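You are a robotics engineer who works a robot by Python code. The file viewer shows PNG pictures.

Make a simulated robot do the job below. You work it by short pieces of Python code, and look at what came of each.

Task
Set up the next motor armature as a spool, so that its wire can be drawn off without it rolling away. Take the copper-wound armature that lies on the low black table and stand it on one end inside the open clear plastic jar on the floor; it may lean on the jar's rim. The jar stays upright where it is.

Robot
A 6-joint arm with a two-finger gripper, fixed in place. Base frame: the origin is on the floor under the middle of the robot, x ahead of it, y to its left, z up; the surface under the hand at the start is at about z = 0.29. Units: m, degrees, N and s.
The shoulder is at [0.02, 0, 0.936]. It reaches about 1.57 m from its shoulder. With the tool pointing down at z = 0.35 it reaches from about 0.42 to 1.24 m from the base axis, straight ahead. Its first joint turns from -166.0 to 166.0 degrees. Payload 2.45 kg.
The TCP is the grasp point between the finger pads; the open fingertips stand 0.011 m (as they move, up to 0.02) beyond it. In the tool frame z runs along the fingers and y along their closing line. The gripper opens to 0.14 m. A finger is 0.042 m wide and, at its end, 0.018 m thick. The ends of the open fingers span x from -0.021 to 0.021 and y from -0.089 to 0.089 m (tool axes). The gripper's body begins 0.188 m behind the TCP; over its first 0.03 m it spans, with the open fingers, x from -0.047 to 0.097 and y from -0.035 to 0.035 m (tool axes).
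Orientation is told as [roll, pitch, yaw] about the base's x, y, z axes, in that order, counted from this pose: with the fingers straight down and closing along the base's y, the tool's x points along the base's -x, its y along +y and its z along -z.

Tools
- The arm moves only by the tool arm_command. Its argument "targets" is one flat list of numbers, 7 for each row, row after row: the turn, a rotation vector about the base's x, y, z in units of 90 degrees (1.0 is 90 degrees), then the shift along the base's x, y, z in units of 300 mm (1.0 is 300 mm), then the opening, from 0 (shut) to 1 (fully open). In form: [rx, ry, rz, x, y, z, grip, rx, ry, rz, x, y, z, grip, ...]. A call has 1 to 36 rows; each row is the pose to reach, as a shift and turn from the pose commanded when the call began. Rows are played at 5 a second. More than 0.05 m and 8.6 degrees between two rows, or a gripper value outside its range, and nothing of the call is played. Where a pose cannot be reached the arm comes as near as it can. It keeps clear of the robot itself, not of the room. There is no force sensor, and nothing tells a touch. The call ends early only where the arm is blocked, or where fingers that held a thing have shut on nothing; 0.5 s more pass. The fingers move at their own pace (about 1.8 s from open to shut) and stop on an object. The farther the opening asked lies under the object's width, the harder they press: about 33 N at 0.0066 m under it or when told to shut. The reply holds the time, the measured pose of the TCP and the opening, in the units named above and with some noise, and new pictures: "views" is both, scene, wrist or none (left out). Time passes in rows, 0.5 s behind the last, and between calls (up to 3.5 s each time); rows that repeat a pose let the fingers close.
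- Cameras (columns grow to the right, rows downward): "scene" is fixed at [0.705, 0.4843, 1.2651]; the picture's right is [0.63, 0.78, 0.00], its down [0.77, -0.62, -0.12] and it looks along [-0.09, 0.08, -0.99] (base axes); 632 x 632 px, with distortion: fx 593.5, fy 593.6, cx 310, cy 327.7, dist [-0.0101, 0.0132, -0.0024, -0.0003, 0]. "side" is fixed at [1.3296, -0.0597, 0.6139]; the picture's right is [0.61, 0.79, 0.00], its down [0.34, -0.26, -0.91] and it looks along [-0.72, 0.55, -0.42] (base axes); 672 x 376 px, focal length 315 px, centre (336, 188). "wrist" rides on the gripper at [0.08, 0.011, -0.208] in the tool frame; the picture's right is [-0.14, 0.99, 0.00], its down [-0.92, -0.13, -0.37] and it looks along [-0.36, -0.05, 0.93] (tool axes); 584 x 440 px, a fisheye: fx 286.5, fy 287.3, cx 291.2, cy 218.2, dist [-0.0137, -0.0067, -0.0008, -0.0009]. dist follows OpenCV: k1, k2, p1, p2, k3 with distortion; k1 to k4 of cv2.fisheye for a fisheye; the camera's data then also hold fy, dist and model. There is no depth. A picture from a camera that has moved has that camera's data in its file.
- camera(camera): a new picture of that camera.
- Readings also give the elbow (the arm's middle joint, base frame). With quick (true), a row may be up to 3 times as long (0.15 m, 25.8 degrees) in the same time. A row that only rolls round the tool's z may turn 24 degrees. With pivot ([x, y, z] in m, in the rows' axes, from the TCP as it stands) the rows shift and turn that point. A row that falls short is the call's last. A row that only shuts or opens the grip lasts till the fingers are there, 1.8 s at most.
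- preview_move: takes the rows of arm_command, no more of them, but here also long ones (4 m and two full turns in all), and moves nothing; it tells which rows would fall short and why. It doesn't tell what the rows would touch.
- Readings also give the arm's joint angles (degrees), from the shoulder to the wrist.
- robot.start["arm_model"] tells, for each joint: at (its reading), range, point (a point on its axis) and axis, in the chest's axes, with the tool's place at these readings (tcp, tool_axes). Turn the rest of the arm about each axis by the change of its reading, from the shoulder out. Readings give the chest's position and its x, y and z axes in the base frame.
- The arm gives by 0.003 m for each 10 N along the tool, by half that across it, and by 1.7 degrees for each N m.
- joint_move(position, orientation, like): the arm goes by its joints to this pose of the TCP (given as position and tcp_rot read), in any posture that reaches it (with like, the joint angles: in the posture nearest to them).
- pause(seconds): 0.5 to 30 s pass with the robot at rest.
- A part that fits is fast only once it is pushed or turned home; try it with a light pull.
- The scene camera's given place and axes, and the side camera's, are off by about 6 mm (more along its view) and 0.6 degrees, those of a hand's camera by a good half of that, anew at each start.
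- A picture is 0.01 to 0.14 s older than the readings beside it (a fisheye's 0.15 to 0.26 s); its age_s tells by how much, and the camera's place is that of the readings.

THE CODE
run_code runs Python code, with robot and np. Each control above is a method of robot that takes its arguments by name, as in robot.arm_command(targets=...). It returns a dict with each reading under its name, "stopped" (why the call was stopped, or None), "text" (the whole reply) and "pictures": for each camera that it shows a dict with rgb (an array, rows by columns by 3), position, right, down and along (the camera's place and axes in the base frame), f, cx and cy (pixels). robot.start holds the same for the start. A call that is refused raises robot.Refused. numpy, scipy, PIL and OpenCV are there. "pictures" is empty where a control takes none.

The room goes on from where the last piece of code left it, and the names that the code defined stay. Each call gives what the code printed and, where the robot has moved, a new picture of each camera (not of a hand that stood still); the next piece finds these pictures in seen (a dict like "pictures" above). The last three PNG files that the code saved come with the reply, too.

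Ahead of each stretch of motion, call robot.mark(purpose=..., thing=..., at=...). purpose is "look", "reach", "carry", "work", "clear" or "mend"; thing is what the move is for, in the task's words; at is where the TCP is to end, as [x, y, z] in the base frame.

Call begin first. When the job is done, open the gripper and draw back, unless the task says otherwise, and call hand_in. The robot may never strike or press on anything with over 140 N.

Request:
begin()

```text
The code runs in /workdir/runs/start0.
time: 0.0
position: [0.4846, 0.6519, 0.5965]
tcp_rot: [0.0, 0.0, 0.0]
finger_gap: 0.1404
joint angles: [-54.5, 45.1, 0.0, 110.5, 0.0, 24.5, 54.6]
elbow: [0.3277, 0.4307, 1.3982]
chest position: [0.0008, 0.0003, 0.9359]
chest axes: [[1.0, -0.0002, -0.0001], [0.0002, 1.0, -0.0002], [0.0001, 0.0002, 1.0]]
at 0 s; pictures: scene, wrist, side
```

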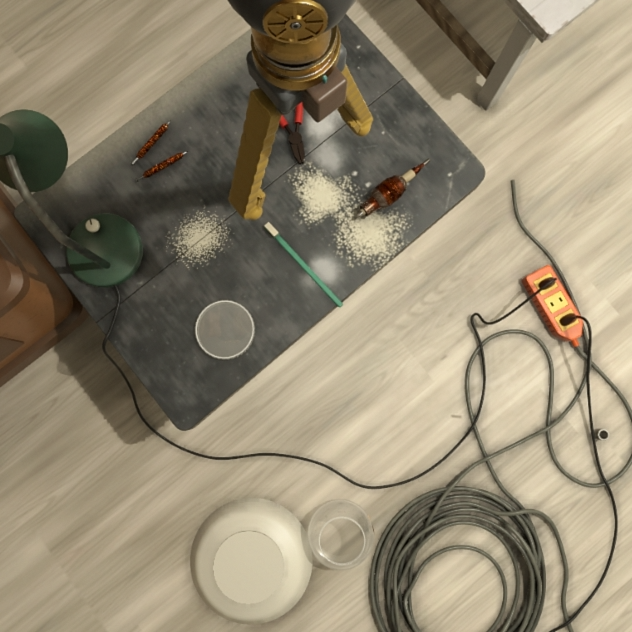

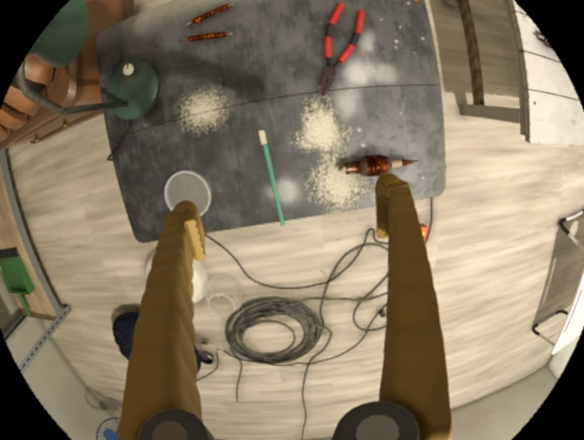

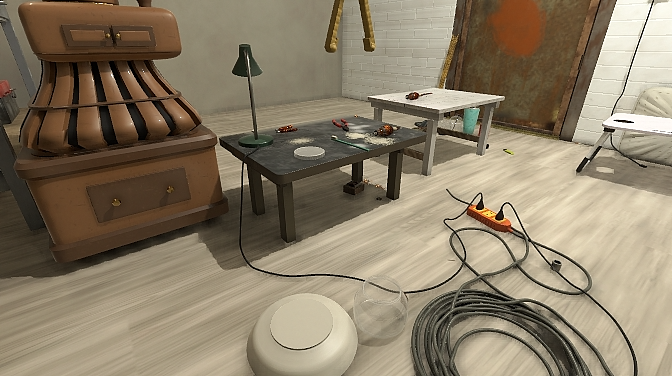

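```python
from PIL import Image
import cv2
print(robot.start.keys())
print(robot.start['text'])
print(robot.start['arm_model'])
P=robot.start['pictures']
for k,v in P.items():
    print(k,{a:b for a,b in v.items() if a!='rgb'})
def crop(p,box,s,name):
    im=Image.fromarray(p['rgb']).crop(box)
    im=im.resize((im.width*s,im.height*s),Image.BICUBIC); im.save(name)
crop(P['scene'],(330,130,460,250),8,'a.png')
crop(P['scene'],(280,470,400,590),8,'b.png')
crop(P['side'],(320,250,440,370),8,'c.png')
```

```text
dict_keys(['stopped', 'text', 'time', 'position', 'tcp_rot', 'finger_gap', 'joint angles', 'elbow', 'chest position', 'chest axes', 'pictures', 'arm_model'])
time: 0.0
position: [0.4846, 0.6519, 0.5965]
tcp_rot: [0.0, 0.0, 0.0]
finger_gap: 0.1404
joint angles: [-54.5, 45.1, 0.0, 110.5, 0.0, 24.5, 54.6]
elbow: [0.3277, 0.4307, 1.3982]
chest position: [0.0008, 0.0003, 0.9359]
chest axes: [[1.0, -0.0002, -0.0001], [0.0002, 1.0, -0.0002], [0.0001, 0.0002, 1.0]]
{'at': [-54.54, 45.07, 0.0, 110.48, 0.0, 24.45, 54.55], 'range': [[-164.0, 164.0], [-84.0, 118.0], [0.0, 0.0], [2.0, 147.0], [-164.0, 164.0], [-115.0, 115.0], [-172.0, 172.0]], 'point': [[0.0199, -0.0001, -0.2169], [0.0199, -0.0001, 0.0003], [0.1062, 0.1209, 0.1486], [0.3271, 0.4311, 0.4607], [0.3947, 0.5261, 0.3204], [0.4845, 0.6523, -0.0201], [0.4845, 0.6523, -0.0901]], 'axis': [[0.0001, 0.0002, -1.0], [-0.8146, 0.5801, 0.0], [0.0, 0.0, 0.0], [-0.8146, 0.5801, 0.0], [0.2401, 0.3373, -0.9103], [-0.8146, 0.5801, 0.0], [0.0001, 0.0001, -1.0]], 'slides': [False, False, False, False, False, False, False], 'tcp': [0.4845, 0.6523, -0.3401], 'tool_axes': [[-1.0, 0.0001, -0.0001], [0.0001, 1.0, 0.0001], [0.0001, 0.0001, -1.0]]}
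scene {'position': array([0.705 , 0.4843, 1.2651]), 'right': array([0.6289, 0.7775, 0.    ]), 'down': array([ 0.7718, -0.6244, -0.1202]), 'along': array([-0.0934,  0.0756, -0.9928]), 'f': 593.5, 'cx': 310.0, 'cy': 327.7, 'fy': 593.6, 'dist': array([-0.0101,  0.0132, -0.0024, -0.0003,  0.    ]), 'model': 'radial', 'age_s': 0.026}
wrist {'position': array([0.4049, 0.664 , 0.8026]), 'right': array([ 0.1383,  0.9904, -0.0011]), 'down': array([ 0.921 , -0.1283,  0.3678]), 'along': array([ 0.3642, -0.0519, -0.9299]), 'f': 286.5, 'cx': 291.2, 'cy': 218.2, 'fy': 287.3, 'dist': array([-0.0137, -0.0067, -0.0008, -0.0009]), 'model': 'fisheye', 'age_s': 0.17}
side {'position': array([ 1.3296, -0.0597,  0.6139]), 'right': array([0.6122, 0.7907, 0.    ]), 'down': array([ 0.3359, -0.26  , -0.9053]), 'along': array([-0.7158,  0.5542, -0.4248]), 'f': 315.2, 'cx': 336.0, 'cy': 188.0, 'age_s': 0.052}
at 0 s; pictures: a.png, b.png, c.png
```

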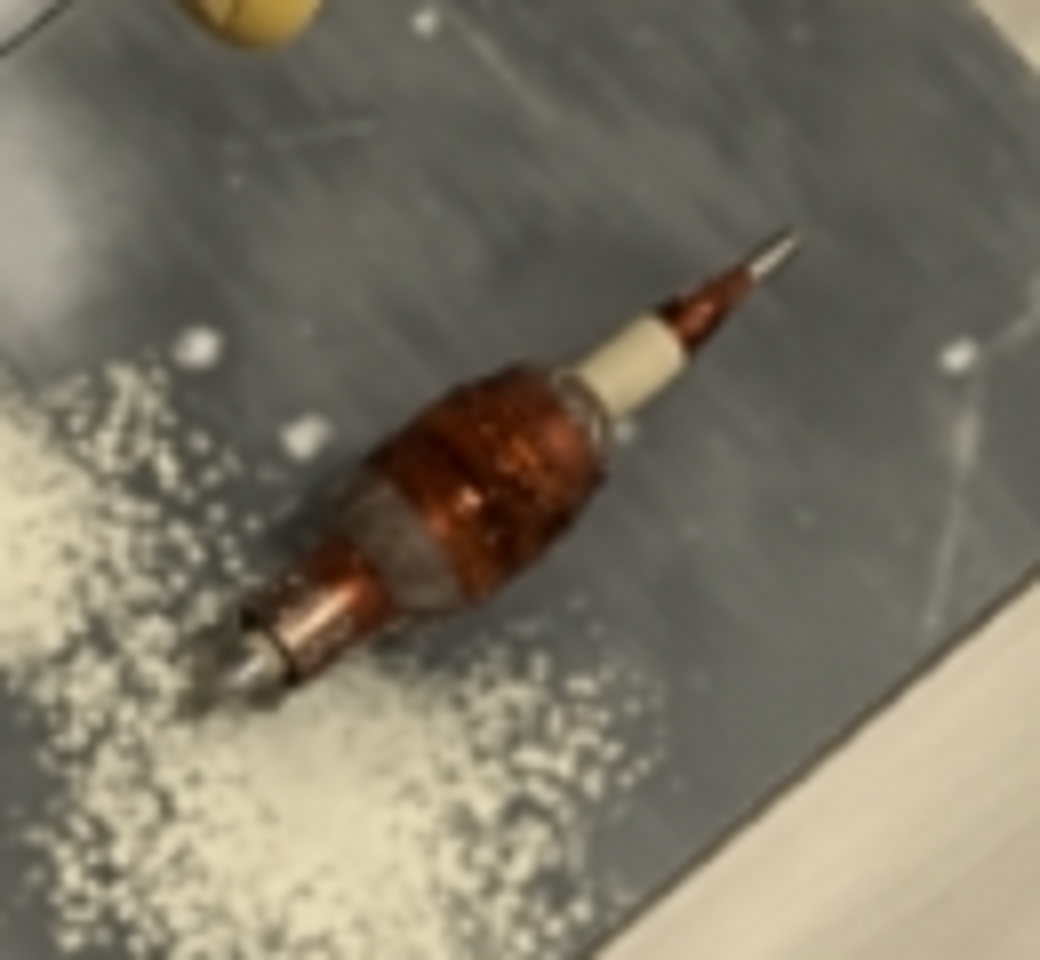

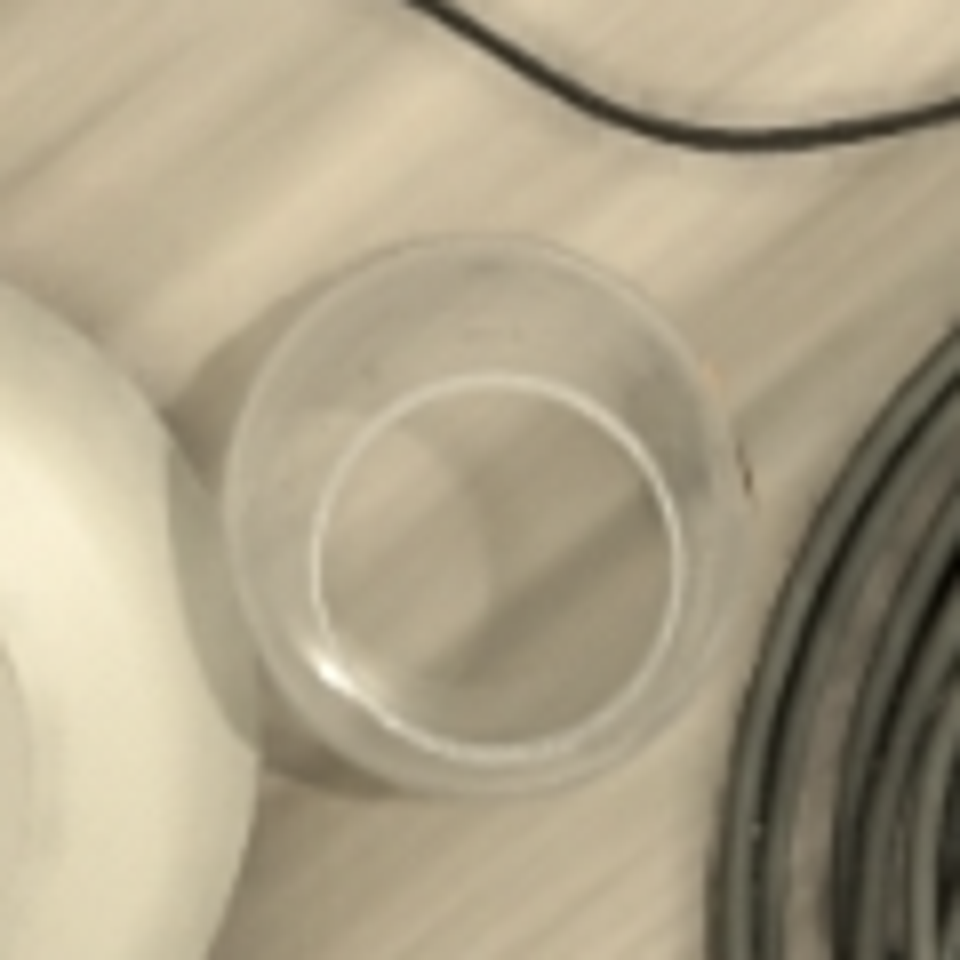

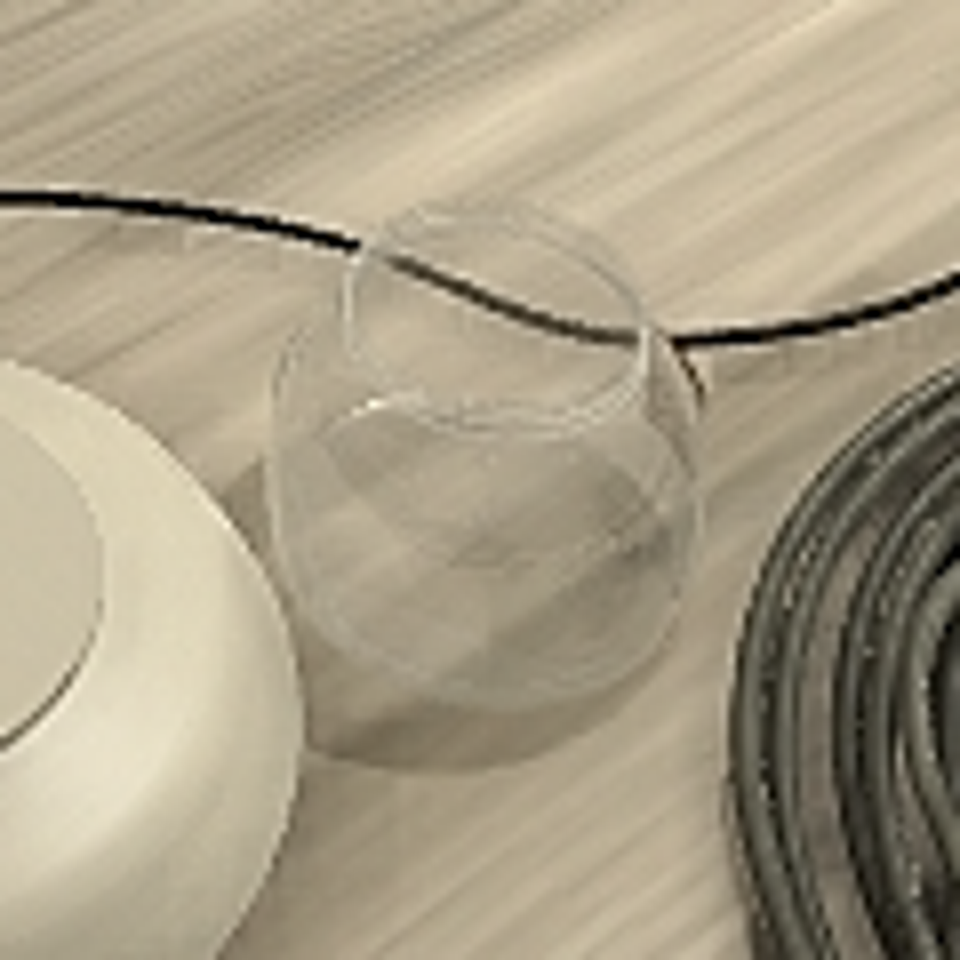

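```python
crop(P['side'],(320,100,440,170),9,'a.png')
crop(P['wrist'],(320,130,440,210),9,'b.png')
crop(P['side'],(0,0,672,376),2,'c.png')
def K(p): return np.array([[p['f'],0,p['cx']],[0,p.get('fy',p['f']),p['cy']],[0,0,1.]])
def Rm(p): return np.array([p['right'],p['down'],p['along']])
def ray(p,uv):
    uv=np.array(uv,float).reshape(-1,1,2)
    if p.get('model')=='fisheye': n=cv2.fisheye.undistortPoints(uv,K(p),np.array(p['dist'],float))
    elif p.get('model')=='radial': n=cv2.undistortPoints(uv,K(p),np.array(p['dist'],float))
    else: n=cv2.undistortPoints(uv,K(p),None)
    n=n.reshape(-1,2); d=np.c_[n,np.ones(len(n))]@Rm(p)
    return (d/np.linalg.norm(d,axis=1,keepdims=True)).squeeze()
def proj(p,X):
    X=(np.array(X,float).reshape(-1,3)-p['position'])@Rm(p).T
    if p.get('model')=='fisheye': uv,_=cv2.fisheye.projectPoints(X.reshape(-1,1,3),np.zeros(3),np.zeros(3),K(p),np.array(p['dist'],float))
    else: uv,_=cv2.projectPoints(X,np.zeros(3),np.zeros(3),K(p),np.array(p['dist'],float) if 'dist' in p else None)
    return uv.reshape(-1,2).squeeze()
def onz(p,uv,z):
    d=np.atleast_2d(ray(p,uv)); o=p['position']
    return (o+d*((z-o[2])/d[:,2:3])).squeeze()
def tri(obs):
    A=np.zeros((3,3));b=np.zeros(3)
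    for p,uv in obs:
        d=ray(p,uv);M=np.eye(3)-np.outer(d,d);A+=M;b+=M@p['position']
    X=np.linalg.solve(A,b)
    return X,[np.round(proj(p,X)-uv,1) for p,uv in obs]
np.set_printoptions(precision=4,suppress=True)
S,D,W=P['scene'],P['side'],P['wrist']
def c2(box,s,x,y): return (box[0]+x/s-.5,box[1]+y/s-.5)
print('rim',tri([(S,c2((280,470),8,497,566)),(D,c2((320,250),8,495,318))]))
```

```text
rim (array([0.9516, 0.3638, 0.0944]), [array([0.5, 0.1]), array([-0.4,  0. ])])
at 0 s; pictures: a.png, b.png, c.png
```

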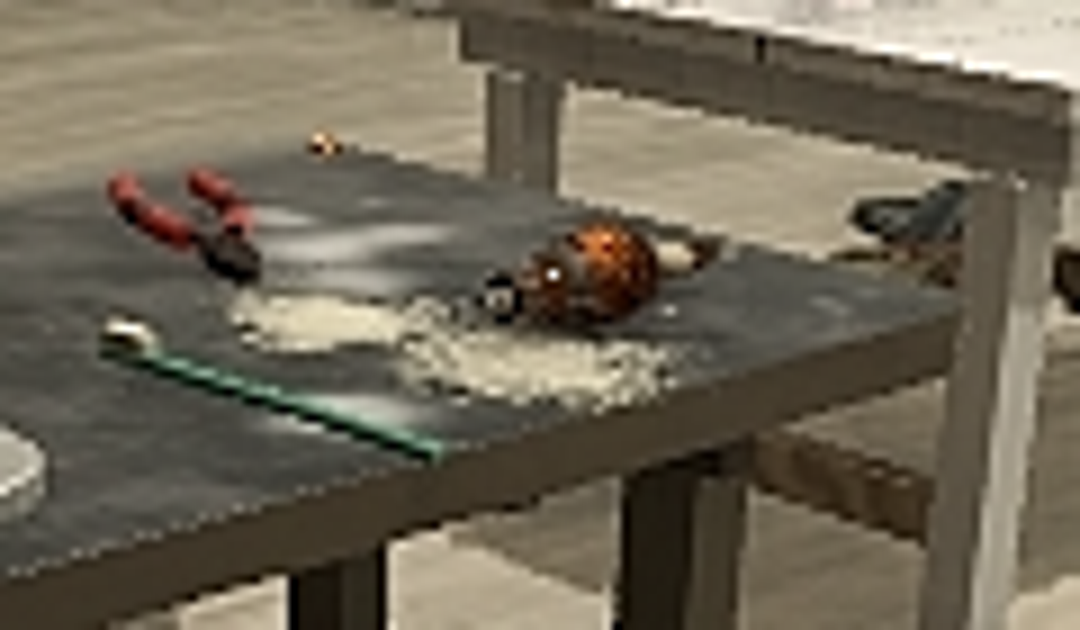

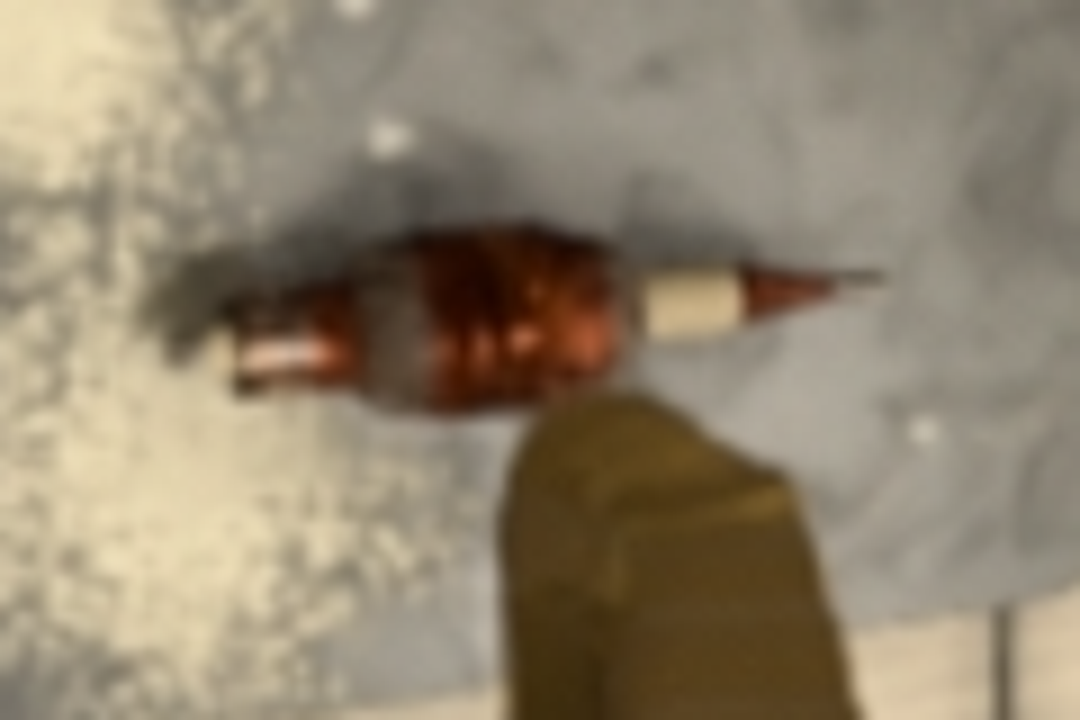

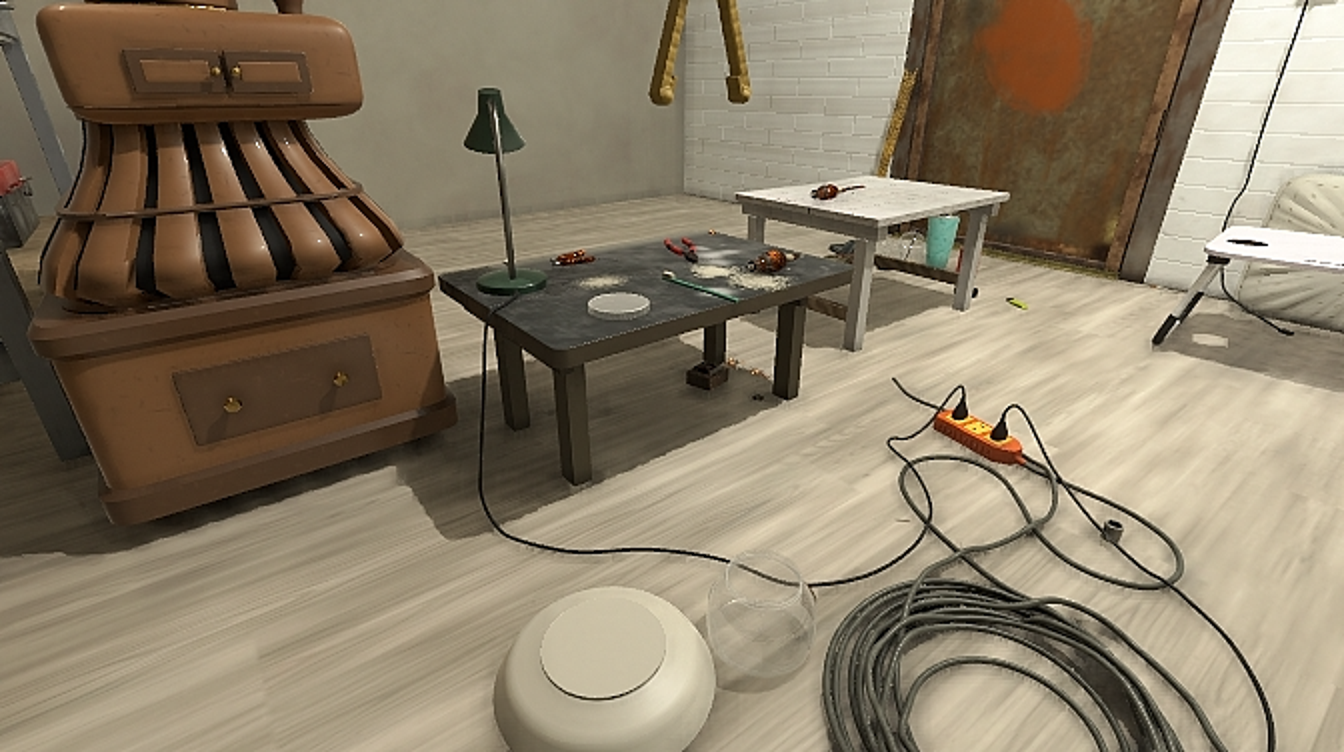

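```python
sA=lambda x,y:c2((330,130),8,x,y); dA=lambda x,y:c2((320,100),9,x,y); wA=lambda x,y:c2((320,130),9,x,y)
print('tip',tri([(S,sA(797,233)),(W,wA(888,276))]))
print('sleeve far',tri([(S,sA(672,335)),(W,wA(742,297))]))
print('sleeve mid',tri([(S,sA(630,365)),(W,wA(692,303))]))
print('comm end',tri([(S,sA(268,652)),(W,wA(238,350))]))
print('comm end3',tri([(S,sA(268,652)),(W,wA(238,350)),(D,dA(505,296))]))
print('body',tri([(S,sA(490,480)),(W,wA(500,318)),(D,dA(603,272))]))
print('body',tri([(S,sA(490,480)),(D,dA(603,272))]))
print('dot',tri([(S,sA(303,437)),(W,wA(388,138))]))
print('dot',tri([(S,sA(197,347)),(W,wA(353,3))]))
print('dot',tri([(S,sA(958,355)),(W,wA(924,430))]))
print('brush',tri([(S,(341,305)),(W,(282.5,224)),(D,dA(443,453))]))
for n,uv in dict(tip=(797,233),end=(215,690),ce=(268,652),b0=(360,580),b1=(425,535),b2=(585,405),wa=(445,395),wb=(555,540),wc=(365,460),wd=(480,605)).items():
    print(n,onz(S,sA(*uv),0.309))
sB=lambda x,y:c2((280,470),8,x,y)
print(onz(S,[sB(314,566),sB(680,566),sB(497,378),sB(497,754)],0.0944))
print(onz(S,[sB(222,515),sB(752,515),sB(487,235),sB(487,797)],0.05))
crop(P['scene'],(110,100,230,200),8,'a.png')
crop(P['wrist'],(180,260,280,340),9,'b.png')
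crop(P['scene'],(200,0,420,240),4,'c.png')
```

```text
tip (array([0.5178, 0.8924, 0.3022]), [array([-1.2,  1.2]), array([ 1.4, -0.1])])
sleeve far (array([0.5188, 0.8564, 0.3059]), [array([-1.1,  1. ]), array([1.3, 0. ])])
sleeve mid (array([0.5186, 0.8444, 0.3081]), [array([-1.2,  1. ]), array([1.3, 0. ])])
comm end (array([0.5184, 0.7471, 0.3086]), [array([-0.7,  0.4]), array([0.8, 0.2])])
comm end3 (array([0.5193, 0.7484, 0.3067]), [array([0.2, 0.7]), array([1.4, 0.4]), array([-0.7,  0.1])])
body (array([0.5194, 0.8054, 0.3072]), [array([-1.2,  1.4]), array([2.7, 0.7]), array([-0.7,  0.2])])
body (array([0.5192, 0.8088, 0.3071]), [array([0.2, 0. ]), array([-0.1,  0. ])])
dot (array([0.4826, 0.7872, 0.2883]), [array([-1.4,  0.9]), array([1.5, 0.2])])
dot (array([0.4539, 0.7814, 0.2921]), [array([-1.3,  0.8]), array([1.4, 0.2])])
dot (array([0.5571, 0.9086, 0.2855]), [array([-1.2,  1.3]), array([ 1.4, -0.1])])
brush (array([0.6171, 0.6212, 0.2909]), [array([-0.2,  0.9]), array([2.3, 0.8]), array([-1.3,  0. ])])
tip [0.5188 0.8925 0.309 ]
end [0.5181 0.7346 0.309 ]
ce [0.5187 0.7483 0.309 ]
b0 [0.5189 0.7731 0.309 ]
b1 [0.5199 0.7898 0.309 ]
b2 [0.5194 0.8338 0.309 ]
wa [0.4993 0.8124 0.309 ]
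wb [0.5378 0.8101 0.309 ]
wc [0.4996 0.7904 0.309 ]
wd [0.5387 0.789  0.309 ]
[[0.9234 0.3292 0.0944]
 [0.9784 0.3971 0.0944]
 [0.9171 0.3908 0.0944]
 [0.9845 0.3357 0.0944]]
[[0.9078 0.3133 0.05  ]
 [0.9906 0.4154 0.05  ]
 [0.8967 0.4073 0.05  ]
 [1.0014 0.3216 0.05  ]]
at 0 s; pictures: a.png, b.png, c.png
```

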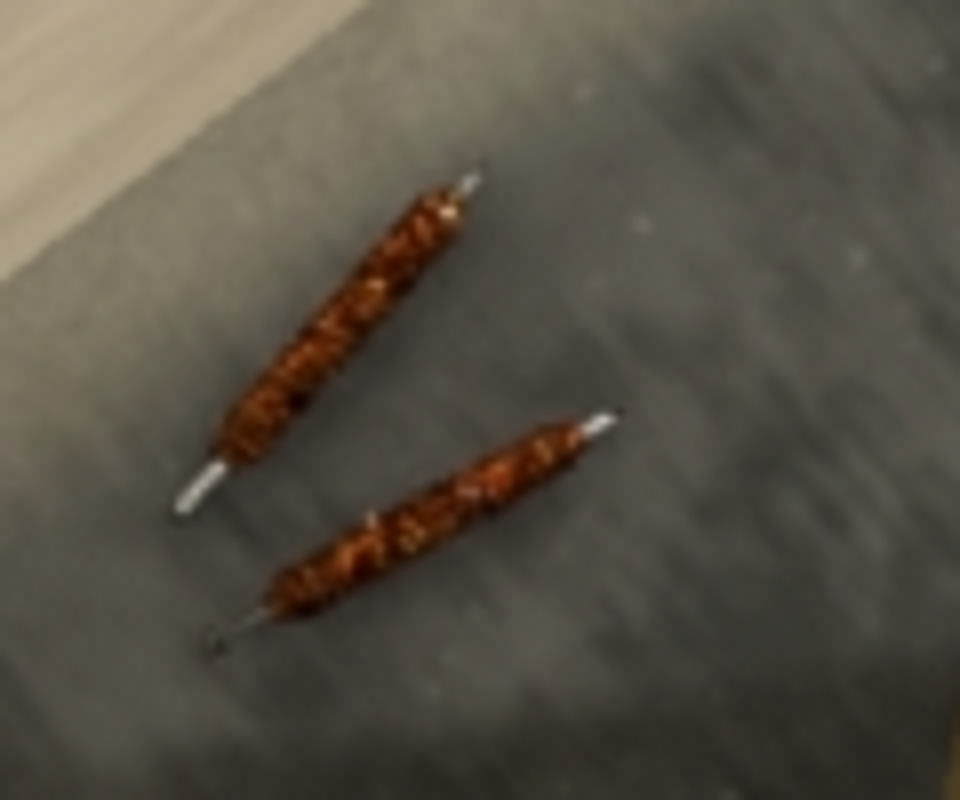

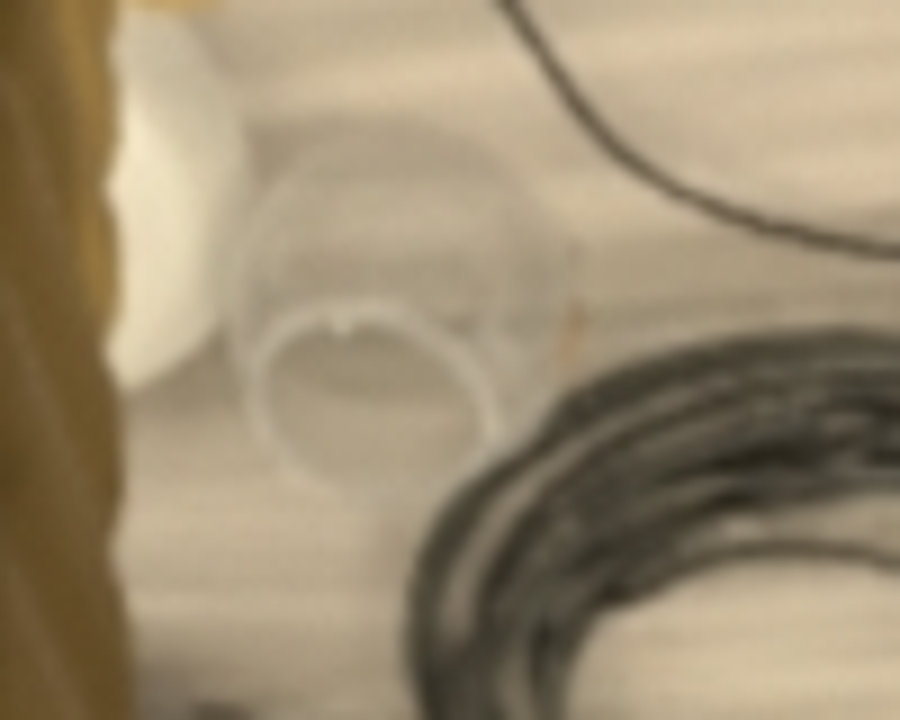

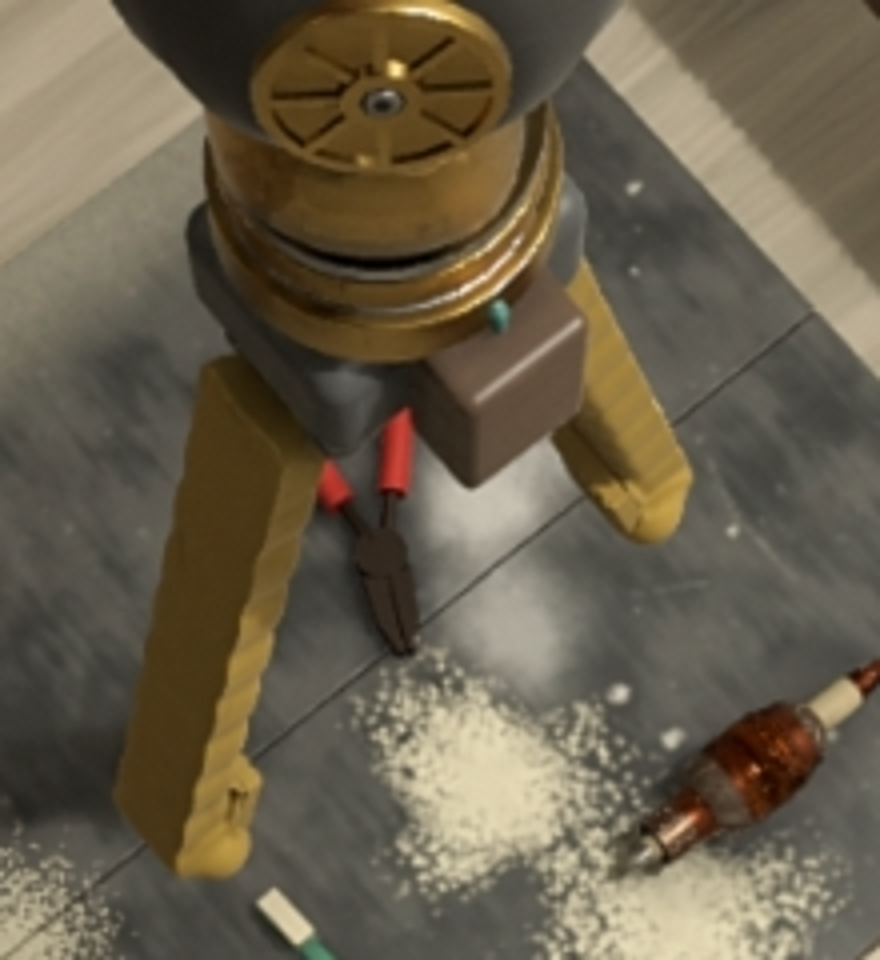

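```python
def avg(cam,n=8):
    ps=[robot.camera(camera=cam)['pictures'][cam] for i in range(n)]
    p=dict(ps[-1]); p['rgb']=np.mean([q['rgb'].astype(float) for q in ps],0).round().astype(np.uint8)
    for k in ('position','right','down','along'): p[k]=np.mean([q[k] for q in ps],0)
    return p
S0,D0,W0=avg('scene'),avg('side'),avg('wrist')
def cropg(p,box,s,g=1.0):
    a=(255*(p['rgb']/255.)**g).astype(np.uint8)
    im=Image.fromarray(a).crop(box); return im.resize((im.width*s,im.height*s),Image.BICUBIC)
def hcat(ims,name):
    o=Image.new('RGB',(sum(i.width for i in ims),max(i.height for i in ims)));x=0
    for i in ims:o.paste(i,(x,0));x+=i.width
    o.save(name)
hcat([cropg(W0,(150,185,220,285),9,.7),cropg(W0,(365,165,435,265),9,.7)],'a.png')
hcat([cropg(S0,(220,150,280,230),10,.8),cropg(S0,(325,65,385,145),10,.8)],'b.png')
cropg(D0,(315,0,390,60),14).save('c.png')
print('table',onz(S,[(183,434),(490,175),(8,207)],0.288))
print('lamp head',tri([(S,(28,150)),(D,(247,73))]), 'top',tri([(S,(0,138)),(D,(244.5,45))]))
print('white corner',tri([(S,(541,38)),(D,(441,111))]))
print('bowl top',tri([(S,(248,566)),(D,(301,321))]))
print(robot.camera(camera='side')['text'])
```

```text
table [[0.6187 0.2887 0.288 ]
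 [0.6025 0.9637 0.288 ]
 [0.1299 0.289  0.288 ]]
lamp head (array([0.2176, 0.4039, 0.5117]), [array([ 3.8, -0.2]), array([-1.3, -0.5])]) top (array([0.2426, 0.3963, 0.6007]), [array([ 3.7, -0.2]), array([-1.2, -0.5])])
white corner (array([0.4853, 1.1777, 0.3247]), [array([5.4, 0.4]), array([-2. ,  0.4])])
bowl top (array([0.8828, 0.1863, 0.0541]), [array([ 1. , -0.1]), array([-0.9, -0. ])])
taken
at 0 s; pictures: a.png, b.png, c.png
```

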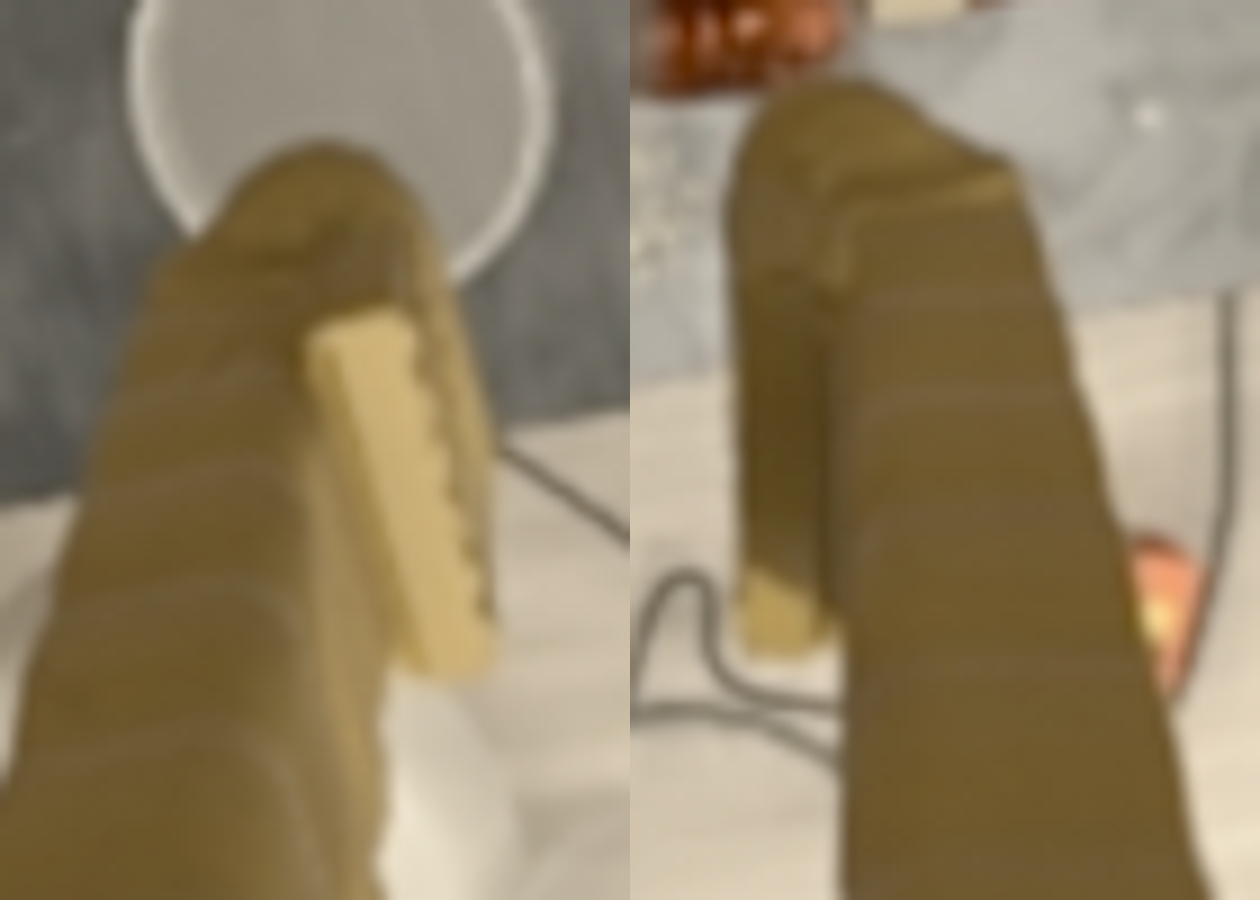

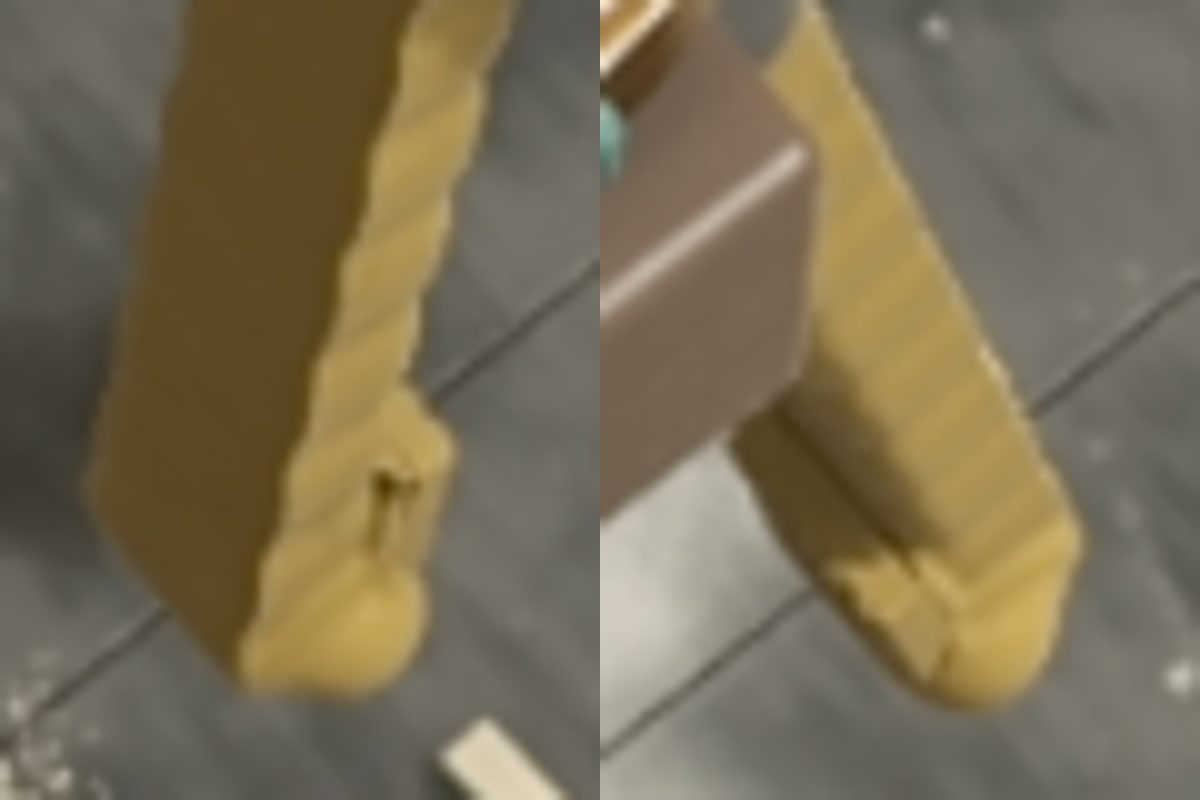

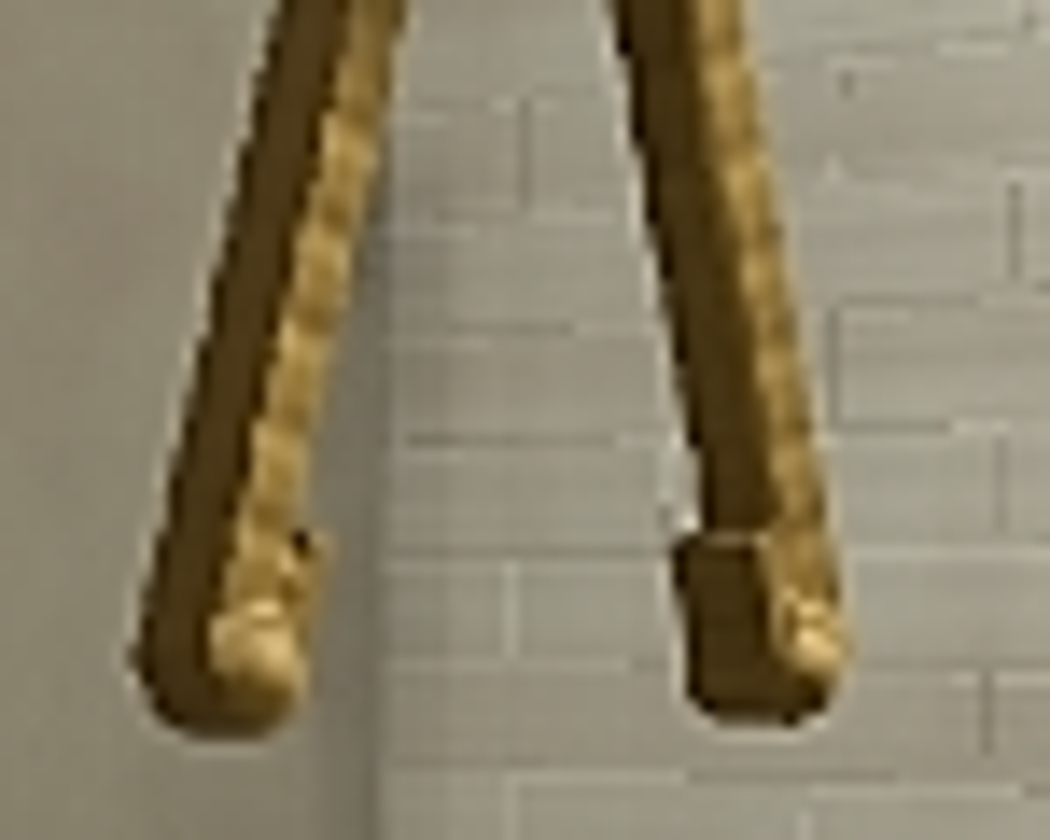

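```python
from scipy.spatial.transform import Rotation as Rot, Slerp
from scipy.optimize import least_squares
AM=robot.start['arm_model']; CH=np.array([0,0,0.936])
R0=np.diag([-1.,1,-1])
def fk(q):
    R=np.eye(3);t=np.zeros(3);pts=[]
    for i in range(7):
        p=np.array(AM['point'][i]);a=np.array(AM['axis'][i]);pts.append(R@p+t+CH)
        if np.linalg.norm(a)<.5: continue
        Ri=Rot.from_rotvec(a/np.linalg.norm(a)*np.radians(q[i]-AM['at'][i])).as_matrix()
        t=t+R@(p-Ri@p);R=R@Ri
    return R@np.array(AM['tcp'])+t+CH,Rot.from_matrix(R),pts
def ik(p,r,q0):
    def f(x):
        q=np.insert(x,2,0);P_,R_,_=fk(q);return np.r_[P_-p,.3*(R_*r.inv()).as_rotvec()]
    s=least_squares(f,np.delete(q0,2));return np.insert(s.x,2,0),np.abs(s.fun).max()
def ease(n):
    t=np.arange(1,n+1)/n; k=.25
    v=1/(1-k)
    return np.where(t<k,v*t*t/(2*k),np.where(t>1-k,1-v*(1-t)**2/(2*k),v*(t-k/2)))
def bez(ps,s):
    ps=[np.array(p,float) for p in ps]
    while len(ps)>1: ps=[(1-s)*a+s*b for a,b in zip(ps,ps[1:])]
    return ps[0]
def slerp(a,b,s): return Rot.from_rotvec((b*a.inv()).as_rotvec()*s)*a
cmd=dict(p=np.array([0.4845,0.6521,0.5962]),r=Rot.identity(),g=1.0)
def rows(path):
    o=[]
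    for p,r,g in path: o+=list((r*cmd['r'].inv()).as_rotvec()/(np.pi/2))+list((p-cmd['p'])/.3)+[g]
    return [float(x) for x in o]
def go(path,**k):
    res=robot.arm_command(targets=rows(path),**k)
    cmd.update(p=np.array(path[-1][0]),r=path[-1][1],g=path[-1][2]);print(res['text']);return res
def joints(path,q,show=True):
    lp,lr=path[0][:2]
    for p,r,g in path:
        q,e=ik(p,r,q)
        if show: print(np.round(p,3),np.round(q,0),'err %.4f'%e,'wrist',np.round(fk(q)[2][5],2),'step %.3f %.1f'%(np.linalg.norm(p-lp),np.degrees((r*lr.inv()).magnitude())))
        lp,lr=p,r
    return q
RX=lambda a:Rot.from_euler('x',a,degrees=True);RZ=lambda a:Rot.from_euler('z',a,degrees=True)
tz=lambda r:r.apply([0,0,-1.])
Rg=RX(27)*RZ(90); pg=np.array([0.519,0.743,0.320])
pre=pg-0.07*tz(Rg)
path1=[(bez([cmd['p'],pg-0.17*tz(Rg),pre],s),slerp(cmd['r'],Rg,s),1-.58*s) for s in ease(16)]
q=joints(path1,np.array(AM['at']))
q=joints([(pg,Rg,0)],q)
print(robot.preview_move(targets=rows(path1+[(pg,Rg,.42)]))['text'])
Rj=RZ(25)*RX(-48)*RZ(90); pj=np.array([0.96,0.345,0.29])
path2=[(bez([pg,pg+[0,0,.2],[0.8,0.55,.55],pj+[0,0,.15],pj],s),slerp(Rg,Rj,np.clip((s-.1)/.85,0,1)),0) for s in ease(24)]
q=joints(path2+[(pj-[0,0,.14],Rj,0)],q)
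```

```text
[0.485 0.652 0.594] [-55.  45.   0. 111.  -0.  24.  54.] err 0.0000 wrist [0.48 0.65 0.91] step 0.000 0.0
[0.487 0.653 0.586] [-54.  46.   0. 111.  -0.  22.  51.] err 0.0000 wrist [0.48 0.65 0.91] step 0.008 2.9
[0.491 0.655 0.573] [-54.  46.   0. 112.  -1.  19.  47.] err 0.0000 wrist [0.48 0.64 0.89] step 0.013 4.9
[0.495 0.658 0.556] [-54.  47.   0. 112.  -1.  15.  40.] err 0.0000 wrist [0.48 0.64 0.87] step 0.018 6.8
[0.5   0.661 0.536] [-54.  49.   0. 113.   1.  11.  30.] err 0.0000 wrist [0.48 0.63 0.85] step 0.020 7.8
[0.504 0.665 0.517] [-54.  50.   0. 114.  10.   6.  15.] err 0.0000 wrist [0.48 0.62 0.83] step 0.020 7.8
[0.507 0.669 0.498] [-53.  52.   0. 114.  46.   3. -29.] err 0.0000 wrist [0.48 0.61 0.81] step 0.019 7.8
[0.51  0.674 0.48 ] [ -53.   53.    0.  114.  115.    4. -106.] err 0.0000 wrist [0.48 0.6  0.79] step 0.019 7.8
[0.513 0.679 0.463] [ -52.   55.    0.  114.  134.    7. -133.] err 0.0000 wrist [0.48 0.59 0.77] step 0.018 7.8
[0.515 0.684 0.446] [ -51.   56.    0.  114.  137.   11. -145.] err 0.0000 wrist [0.49 0.58 0.75] step 0.018 7.8
[0.517 0.691 0.429] [ -51.   58.    0.  114.  137.   14. -153.] err 0.0000 wrist [0.49 0.58 0.73] step 0.018 7.8
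[0.518 0.697 0.413] [ -50.   60.    0.  113.  135.   17. -159.] err 0.0000 wrist [0.5  0.57 0.71] step 0.017 7.8
[0.519 0.703 0.399] [ -49.   61.    0.  112.  133.   20. -164.] err 0.0000 wrist [0.51 0.57 0.69] step 0.015 6.8
[0.519 0.707 0.39 ] [ -49.   62.    0.  111.  131.   21. -167.] err 0.0000 wrist [0.51 0.57 0.68] step 0.011 4.9
[0.519 0.71  0.384] [ -49.   63.    0.  111.  129.   22. -169.] err 0.0000 wrist [0.52 0.57 0.67] step 0.006 2.9
[0.519 0.711 0.382] [ -49.   63.    0.  110.  129.   23. -169.] err 0.0000 wrist [0.52 0.57 0.67] step 0.002 1.0
[0.519 0.743 0.32 ] [ -50.   69.    0.  105.  130.   22. -169.] err 0.0000 wrist [0.52 0.6  0.61] step 0.000 0.0
would fall short: row 8, 9, 10, 11 (row 8: the arm can't take that pose from this posture; short by 0.015 m and 6.0 degrees; another posture of the arm reaches the last pose)
[0.519 0.743 0.324] [ -50.   68.    0.  105.  130.   22. -169.] err 0.0000 wrist [0.52 0.6  0.61] step 0.000 0.0
[0.52  0.743 0.334] [ -50.   67.    0.  106.  129.   22. -168.] err 0.0000 wrist [0.52 0.6  0.62] step 0.011 0.0
[0.522 0.741 0.352] [ -50.   66.    0.  106.  128.   22. -167.] err 0.0000 wrist [0.52 0.6  0.64] step 0.017 0.0
[0.528 0.737 0.374] [ -49.   64.    0.  107.  125.   21. -165.] err 0.0000 wrist [0.53 0.59 0.66] step 0.023 0.0
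[0.539 0.729 0.399] [ -49.   62.    0.  108.  120.   19. -160.] err 0.0000 wrist [0.54 0.59 0.69] step 0.029 1.5
[0.559 0.714 0.426] [ -48.   60.    0.  107.  102.   14. -144.] err 0.0000 wrist [0.56 0.6  0.72] step 0.036 4.7
[0.585 0.694 0.449] [ -47.   58.    0.  105.   70.   11. -114.] err 0.0000 wrist [0.58 0.6  0.76] step 0.041 5.1
[0.617 0.669 0.467] [-46.  57.   0. 104.  34.  12. -82.] err 0.0000 wrist [0.61 0.6  0.78] step 0.043 5.1
[0.651 0.642 0.479] [-44.  56.   0. 101.  11.  16. -63.] err 0.0000 wrist [0.64 0.6  0.8 ] step 0.046 5.1
[0.688 0.611 0.486] [-43.  56.   0.  99.  -2.  21. -53.] err 0.0000 wrist [0.67 0.6  0.8 ] step 0.048 5.1
[0.725 0.579 0.487] [-41.  57.   0.  96. -12.  25. -48.] err 0.0000 wrist [0.7  0.59 0.81] step 0.049 5.1
[0.762 0.546 0.484] [-40.  58.   0.  94. -19.  29. -45.] err 0.0000 wrist [0.73 0.59 0.8 ] step 0.050 5.1
[0.798 0.513 0.477] [-38.  60.   0.  91. -26.  33. -43.] err 0.0000 wrist [0.76 0.58 0.79] step 0.049 5.1
[0.832 0.481 0.465] [-37.  62.   0.  88. -31.  37. -41.] err 0.0000 wrist [0.79 0.57 0.77] step 0.048 5.1
[0.864 0.45  0.449] [-36.  64.   0.  85. -37.  41. -40.] err 0.0000 wrist [0.81 0.56 0.74] step 0.047 5.1
[0.891 0.422 0.43 ] [-35.  67.   0.  83. -42.  44. -39.] err 0.0000 wrist [0.83 0.56 0.71] step 0.044 5.1
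[0.915 0.396 0.407] [-34.  70.   0.  80. -47.  47. -37.] err 0.0000 wrist [0.84 0.56 0.68] step 0.041 5.1
[0.934 0.375 0.382] [-34.  74.   0.  77. -52.  51. -36.] err 0.0000 wrist [0.85 0.55 0.63] step 0.038 5.1
[0.947 0.36  0.356] [-34.  77.   0.  74. -56.  54. -35.] err 0.0000 wrist [0.86 0.56 0.59] step 0.033 4.7
[0.955 0.351 0.333] [-34.  80.   0.  71. -58.  56. -35.] err 0.0000 wrist [0.86 0.56 0.56] step 0.025 3.8
[0.958 0.347 0.315] [-34.  82.   0.  69. -60.  58. -34.] err 0.0000 wrist [0.86 0.56 0.53] step 0.019 2.2
[0.96  0.345 0.301] [-34.  83.   0.  68. -60.  58. -34.] err 0.0000 wrist [0.86 0.56 0.52] step 0.014 0.0
[0.96  0.345 0.293] [-34.  84.   0.  67. -60.  58. -34.] err 0.0000 wrist [0.86 0.56 0.51] step 0.008 0.0
[0.96  0.345 0.29 ] [-34.  84.   0.  67. -60.  58. -34.] err 0.0000 wrist [0.86 0.56 0.5 ] step 0.003 0.0
[0.96  0.345 0.15 ] [-34.  96.   0.  54. -59.  59. -36.] err 0.0000 wrist [0.86 0.56 0.36] step 0.140 0.0
at 0 s; pictures: scene, wrist, side
```

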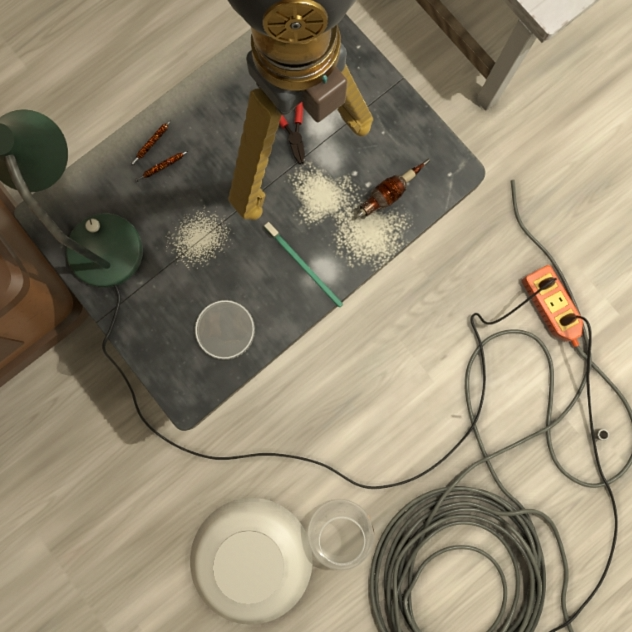

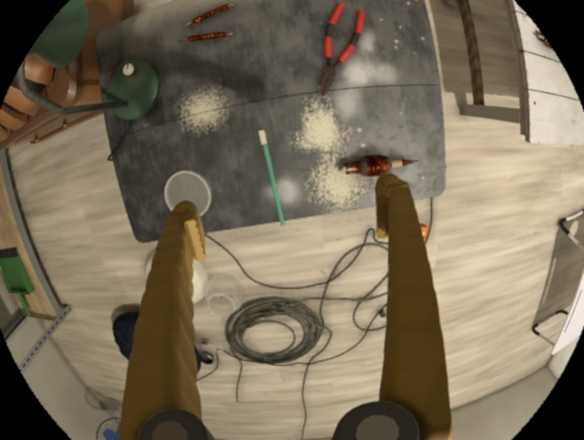

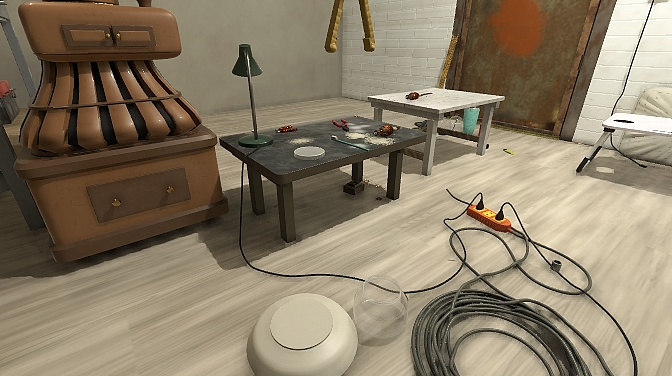

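```python
Rg=RX(27)*RZ(-90); pg=np.array([0.519,0.743,0.320])
pre=pg-0.06*tz(Rg)
path1=[(bez([cmd['p'],pg-0.17*tz(Rg),pre],s),slerp(cmd['r'],Rg,s),1-.58*s) for s in ease(16)]
q=joints(path1,np.array(AM['at']))
q=joints([(pg,Rg,0)],q)
print(robot.preview_move(targets=rows(path1+[(pg,Rg,.42)]))['text'])
Rj=RZ(25)*RX(-48)*RZ(-90); pj=np.array([0.96,0.345,0.29])
path2=[(bez([pg,pg+[0,0,.2],[0.8,0.55,.55],pj+[0,0,.15],pj],s),slerp(Rg,Rj,np.clip((s-.1)/.85,0,1)),0) for s in ease(16)]
q=joints(path2+[(pj-[0,0,.14],Rj,0)],q)
print(robot.preview_move(targets=rows(path1+[(pg,Rg,.42)]+path2+[(pj-[0,0,.14],Rj,0),(pj-[0,0,.14]-.15*tz(Rj),Rj,0)]))['text'])
```

```text
[0.485 0.652 0.594] [-54.  45.   0. 110.   1.  24.  55.] err 0.0000 wrist [0.49 0.65 0.91] step 0.000 0.0
[0.487 0.653 0.586] [-54.  46.   0. 110.   3.  24.  55.] err 0.0000 wrist [0.49 0.65 0.91] step 0.008 2.9
[0.491 0.655 0.573] [-53.  47.   0. 110.   7.  23.  55.] err 0.0000 wrist [0.5  0.64 0.89] step 0.013 4.9
[0.495 0.658 0.555] [-52.  48.   0. 110.  13.  21.  54.] err 0.0000 wrist [0.51 0.64 0.87] step 0.018 6.8
[0.5   0.661 0.536] [-51.  50.   0. 110.  22.  20.  53.] err 0.0000 wrist [0.52 0.63 0.85] step 0.021 7.8
[0.504 0.665 0.516] [-50.  51.   0. 110.  31.  18.  50.] err 0.0000 wrist [0.53 0.62 0.83] step 0.020 7.8
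[0.507 0.67  0.497] [-50.  53.   0. 109.  42.  17.  46.] err 0.0000 wrist [0.54 0.61 0.81] step 0.020 7.8
[0.51  0.675 0.478] [-49.  55.   0. 109.  55.  16.  40.] err 0.0000 wrist [0.54 0.6  0.79] step 0.020 7.8
[0.513 0.68  0.46 ] [-49.  56.   0. 110.  69.  16.  34.] err 0.0000 wrist [0.54 0.59 0.77] step 0.019 7.8
[0.515 0.686 0.442] [-48.  58.   0. 110.  83.  16.  27.] err 0.0000 wrist [0.54 0.59 0.74] step 0.019 7.8
[0.517 0.693 0.424] [-48.  59.   0. 110.  96.  17.  20.] err 0.0000 wrist [0.54 0.58 0.72] step 0.019 7.8
[0.518 0.7   0.407] [-48.  61.   0. 110. 109.  18.  15.] err 0.0000 wrist [0.53 0.57 0.7 ] step 0.019 7.8
[0.519 0.707 0.392] [-48.  62.   0. 110. 118.  20.  13.] err 0.0000 wrist [0.53 0.57 0.68] step 0.016 6.8
[0.519 0.712 0.382] [-49.  63.   0. 110. 125.  21.  11.] err 0.0000 wrist [0.52 0.57 0.67] step 0.012 4.9
[0.519 0.715 0.376] [-49.  64.   0. 110. 128.  22.  11.] err 0.0000 wrist [0.52 0.57 0.66] step 0.007 2.9
[0.519 0.716 0.373] [-49.  64.   0. 110. 129.  23.  11.] err 0.0000 wrist [0.52 0.57 0.66] step 0.002 1.0
[0.519 0.743 0.32 ] [-50.  69.   0. 105. 130.  22.  11.] err 0.0000 wrist [0.52 0.6  0.61] step 0.000 0.0
every row is in reach
[0.519 0.743 0.328] [-50.  68.   0. 105. 130.  22.  11.] err 0.0000 wrist [0.52 0.6  0.61] step 0.000 0.0
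[0.522 0.741 0.352] [-50.  66.   0. 106. 128.  22.  13.] err 0.0000 wrist [0.52 0.6  0.64] step 0.024 0.0
[0.533 0.733 0.386] [-49.  63.   0. 108. 124.  21.  17.] err 0.0000 wrist [0.53 0.59 0.67] step 0.037 0.0
[0.559 0.714 0.426] [-48.  60.   0. 107. 102.  14.  36.] err 0.0000 wrist [0.56 0.6  0.72] step 0.051 6.2
[0.601 0.682 0.458] [-47.  57.   0. 104.  51.  11.  83.] err 0.0000 wrist [0.59 0.6  0.77] step 0.062 7.7
[0.651 0.642 0.479] [-44.  56.   0. 101.  11.  16. 117.] err 0.0000 wrist [0.64 0.6  0.8 ] step 0.068 7.7
[0.706 0.595 0.487] [-42.  57.   0.  98.  -7.  23. 130.] err 0.0000 wrist [0.68 0.6  0.81] step 0.072 7.7
[0.762 0.546 0.484] [-40.  58.   0.  94. -19.  29. 135.] err 0.0000 wrist [0.73 0.59 0.8 ] step 0.074 7.7
[0.816 0.497 0.472] [-37.  61.   0.  90. -29.  35. 138.] err 0.0000 wrist [0.77 0.58 0.78] step 0.074 7.7
[0.864 0.45  0.449] [-36.  64.   0.  85. -37.  41. 140.] err 0.0000 wrist [0.81 0.56 0.74] step 0.071 7.7
[0.904 0.408 0.419] [-34.  69.   0.  81. -45.  46. 142.] err 0.0000 wrist [0.84 0.56 0.69] step 0.065 7.7
[0.934 0.375 0.382] [-34.  74.   0.  77. -52.  51. 144.] err 0.0000 wrist [0.85 0.55 0.63] step 0.059 7.7
[0.952 0.355 0.344] [-34.  78.   0.  72. -57.  55. 145.] err 0.0000 wrist [0.86 0.56 0.57] step 0.046 6.7
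[0.958 0.347 0.315] [-34.  82.   0.  69. -60.  58. 146.] err 0.0000 wrist [0.86 0.56 0.53] step 0.031 4.0
[0.96  0.345 0.296] [-34.  83.   0.  68. -60.  58. 146.] err 0.0000 wrist [0.86 0.56 0.51] step 0.018 0.0
[0.96  0.345 0.29 ] [-34.  84.   0.  67. -60.  58. 146.] err 0.0000 wrist [0.86 0.56 0.5 ] step 0.006 0.0
[0.96  0.345 0.15 ] [-34.  96.   0.  54. -59.  59. 144.] err 0.0000 wrist [0.86 0.56 0.36] step 0.140 0.0
every row is in reach
at 0 s; pictures: scene, wrist, side
```

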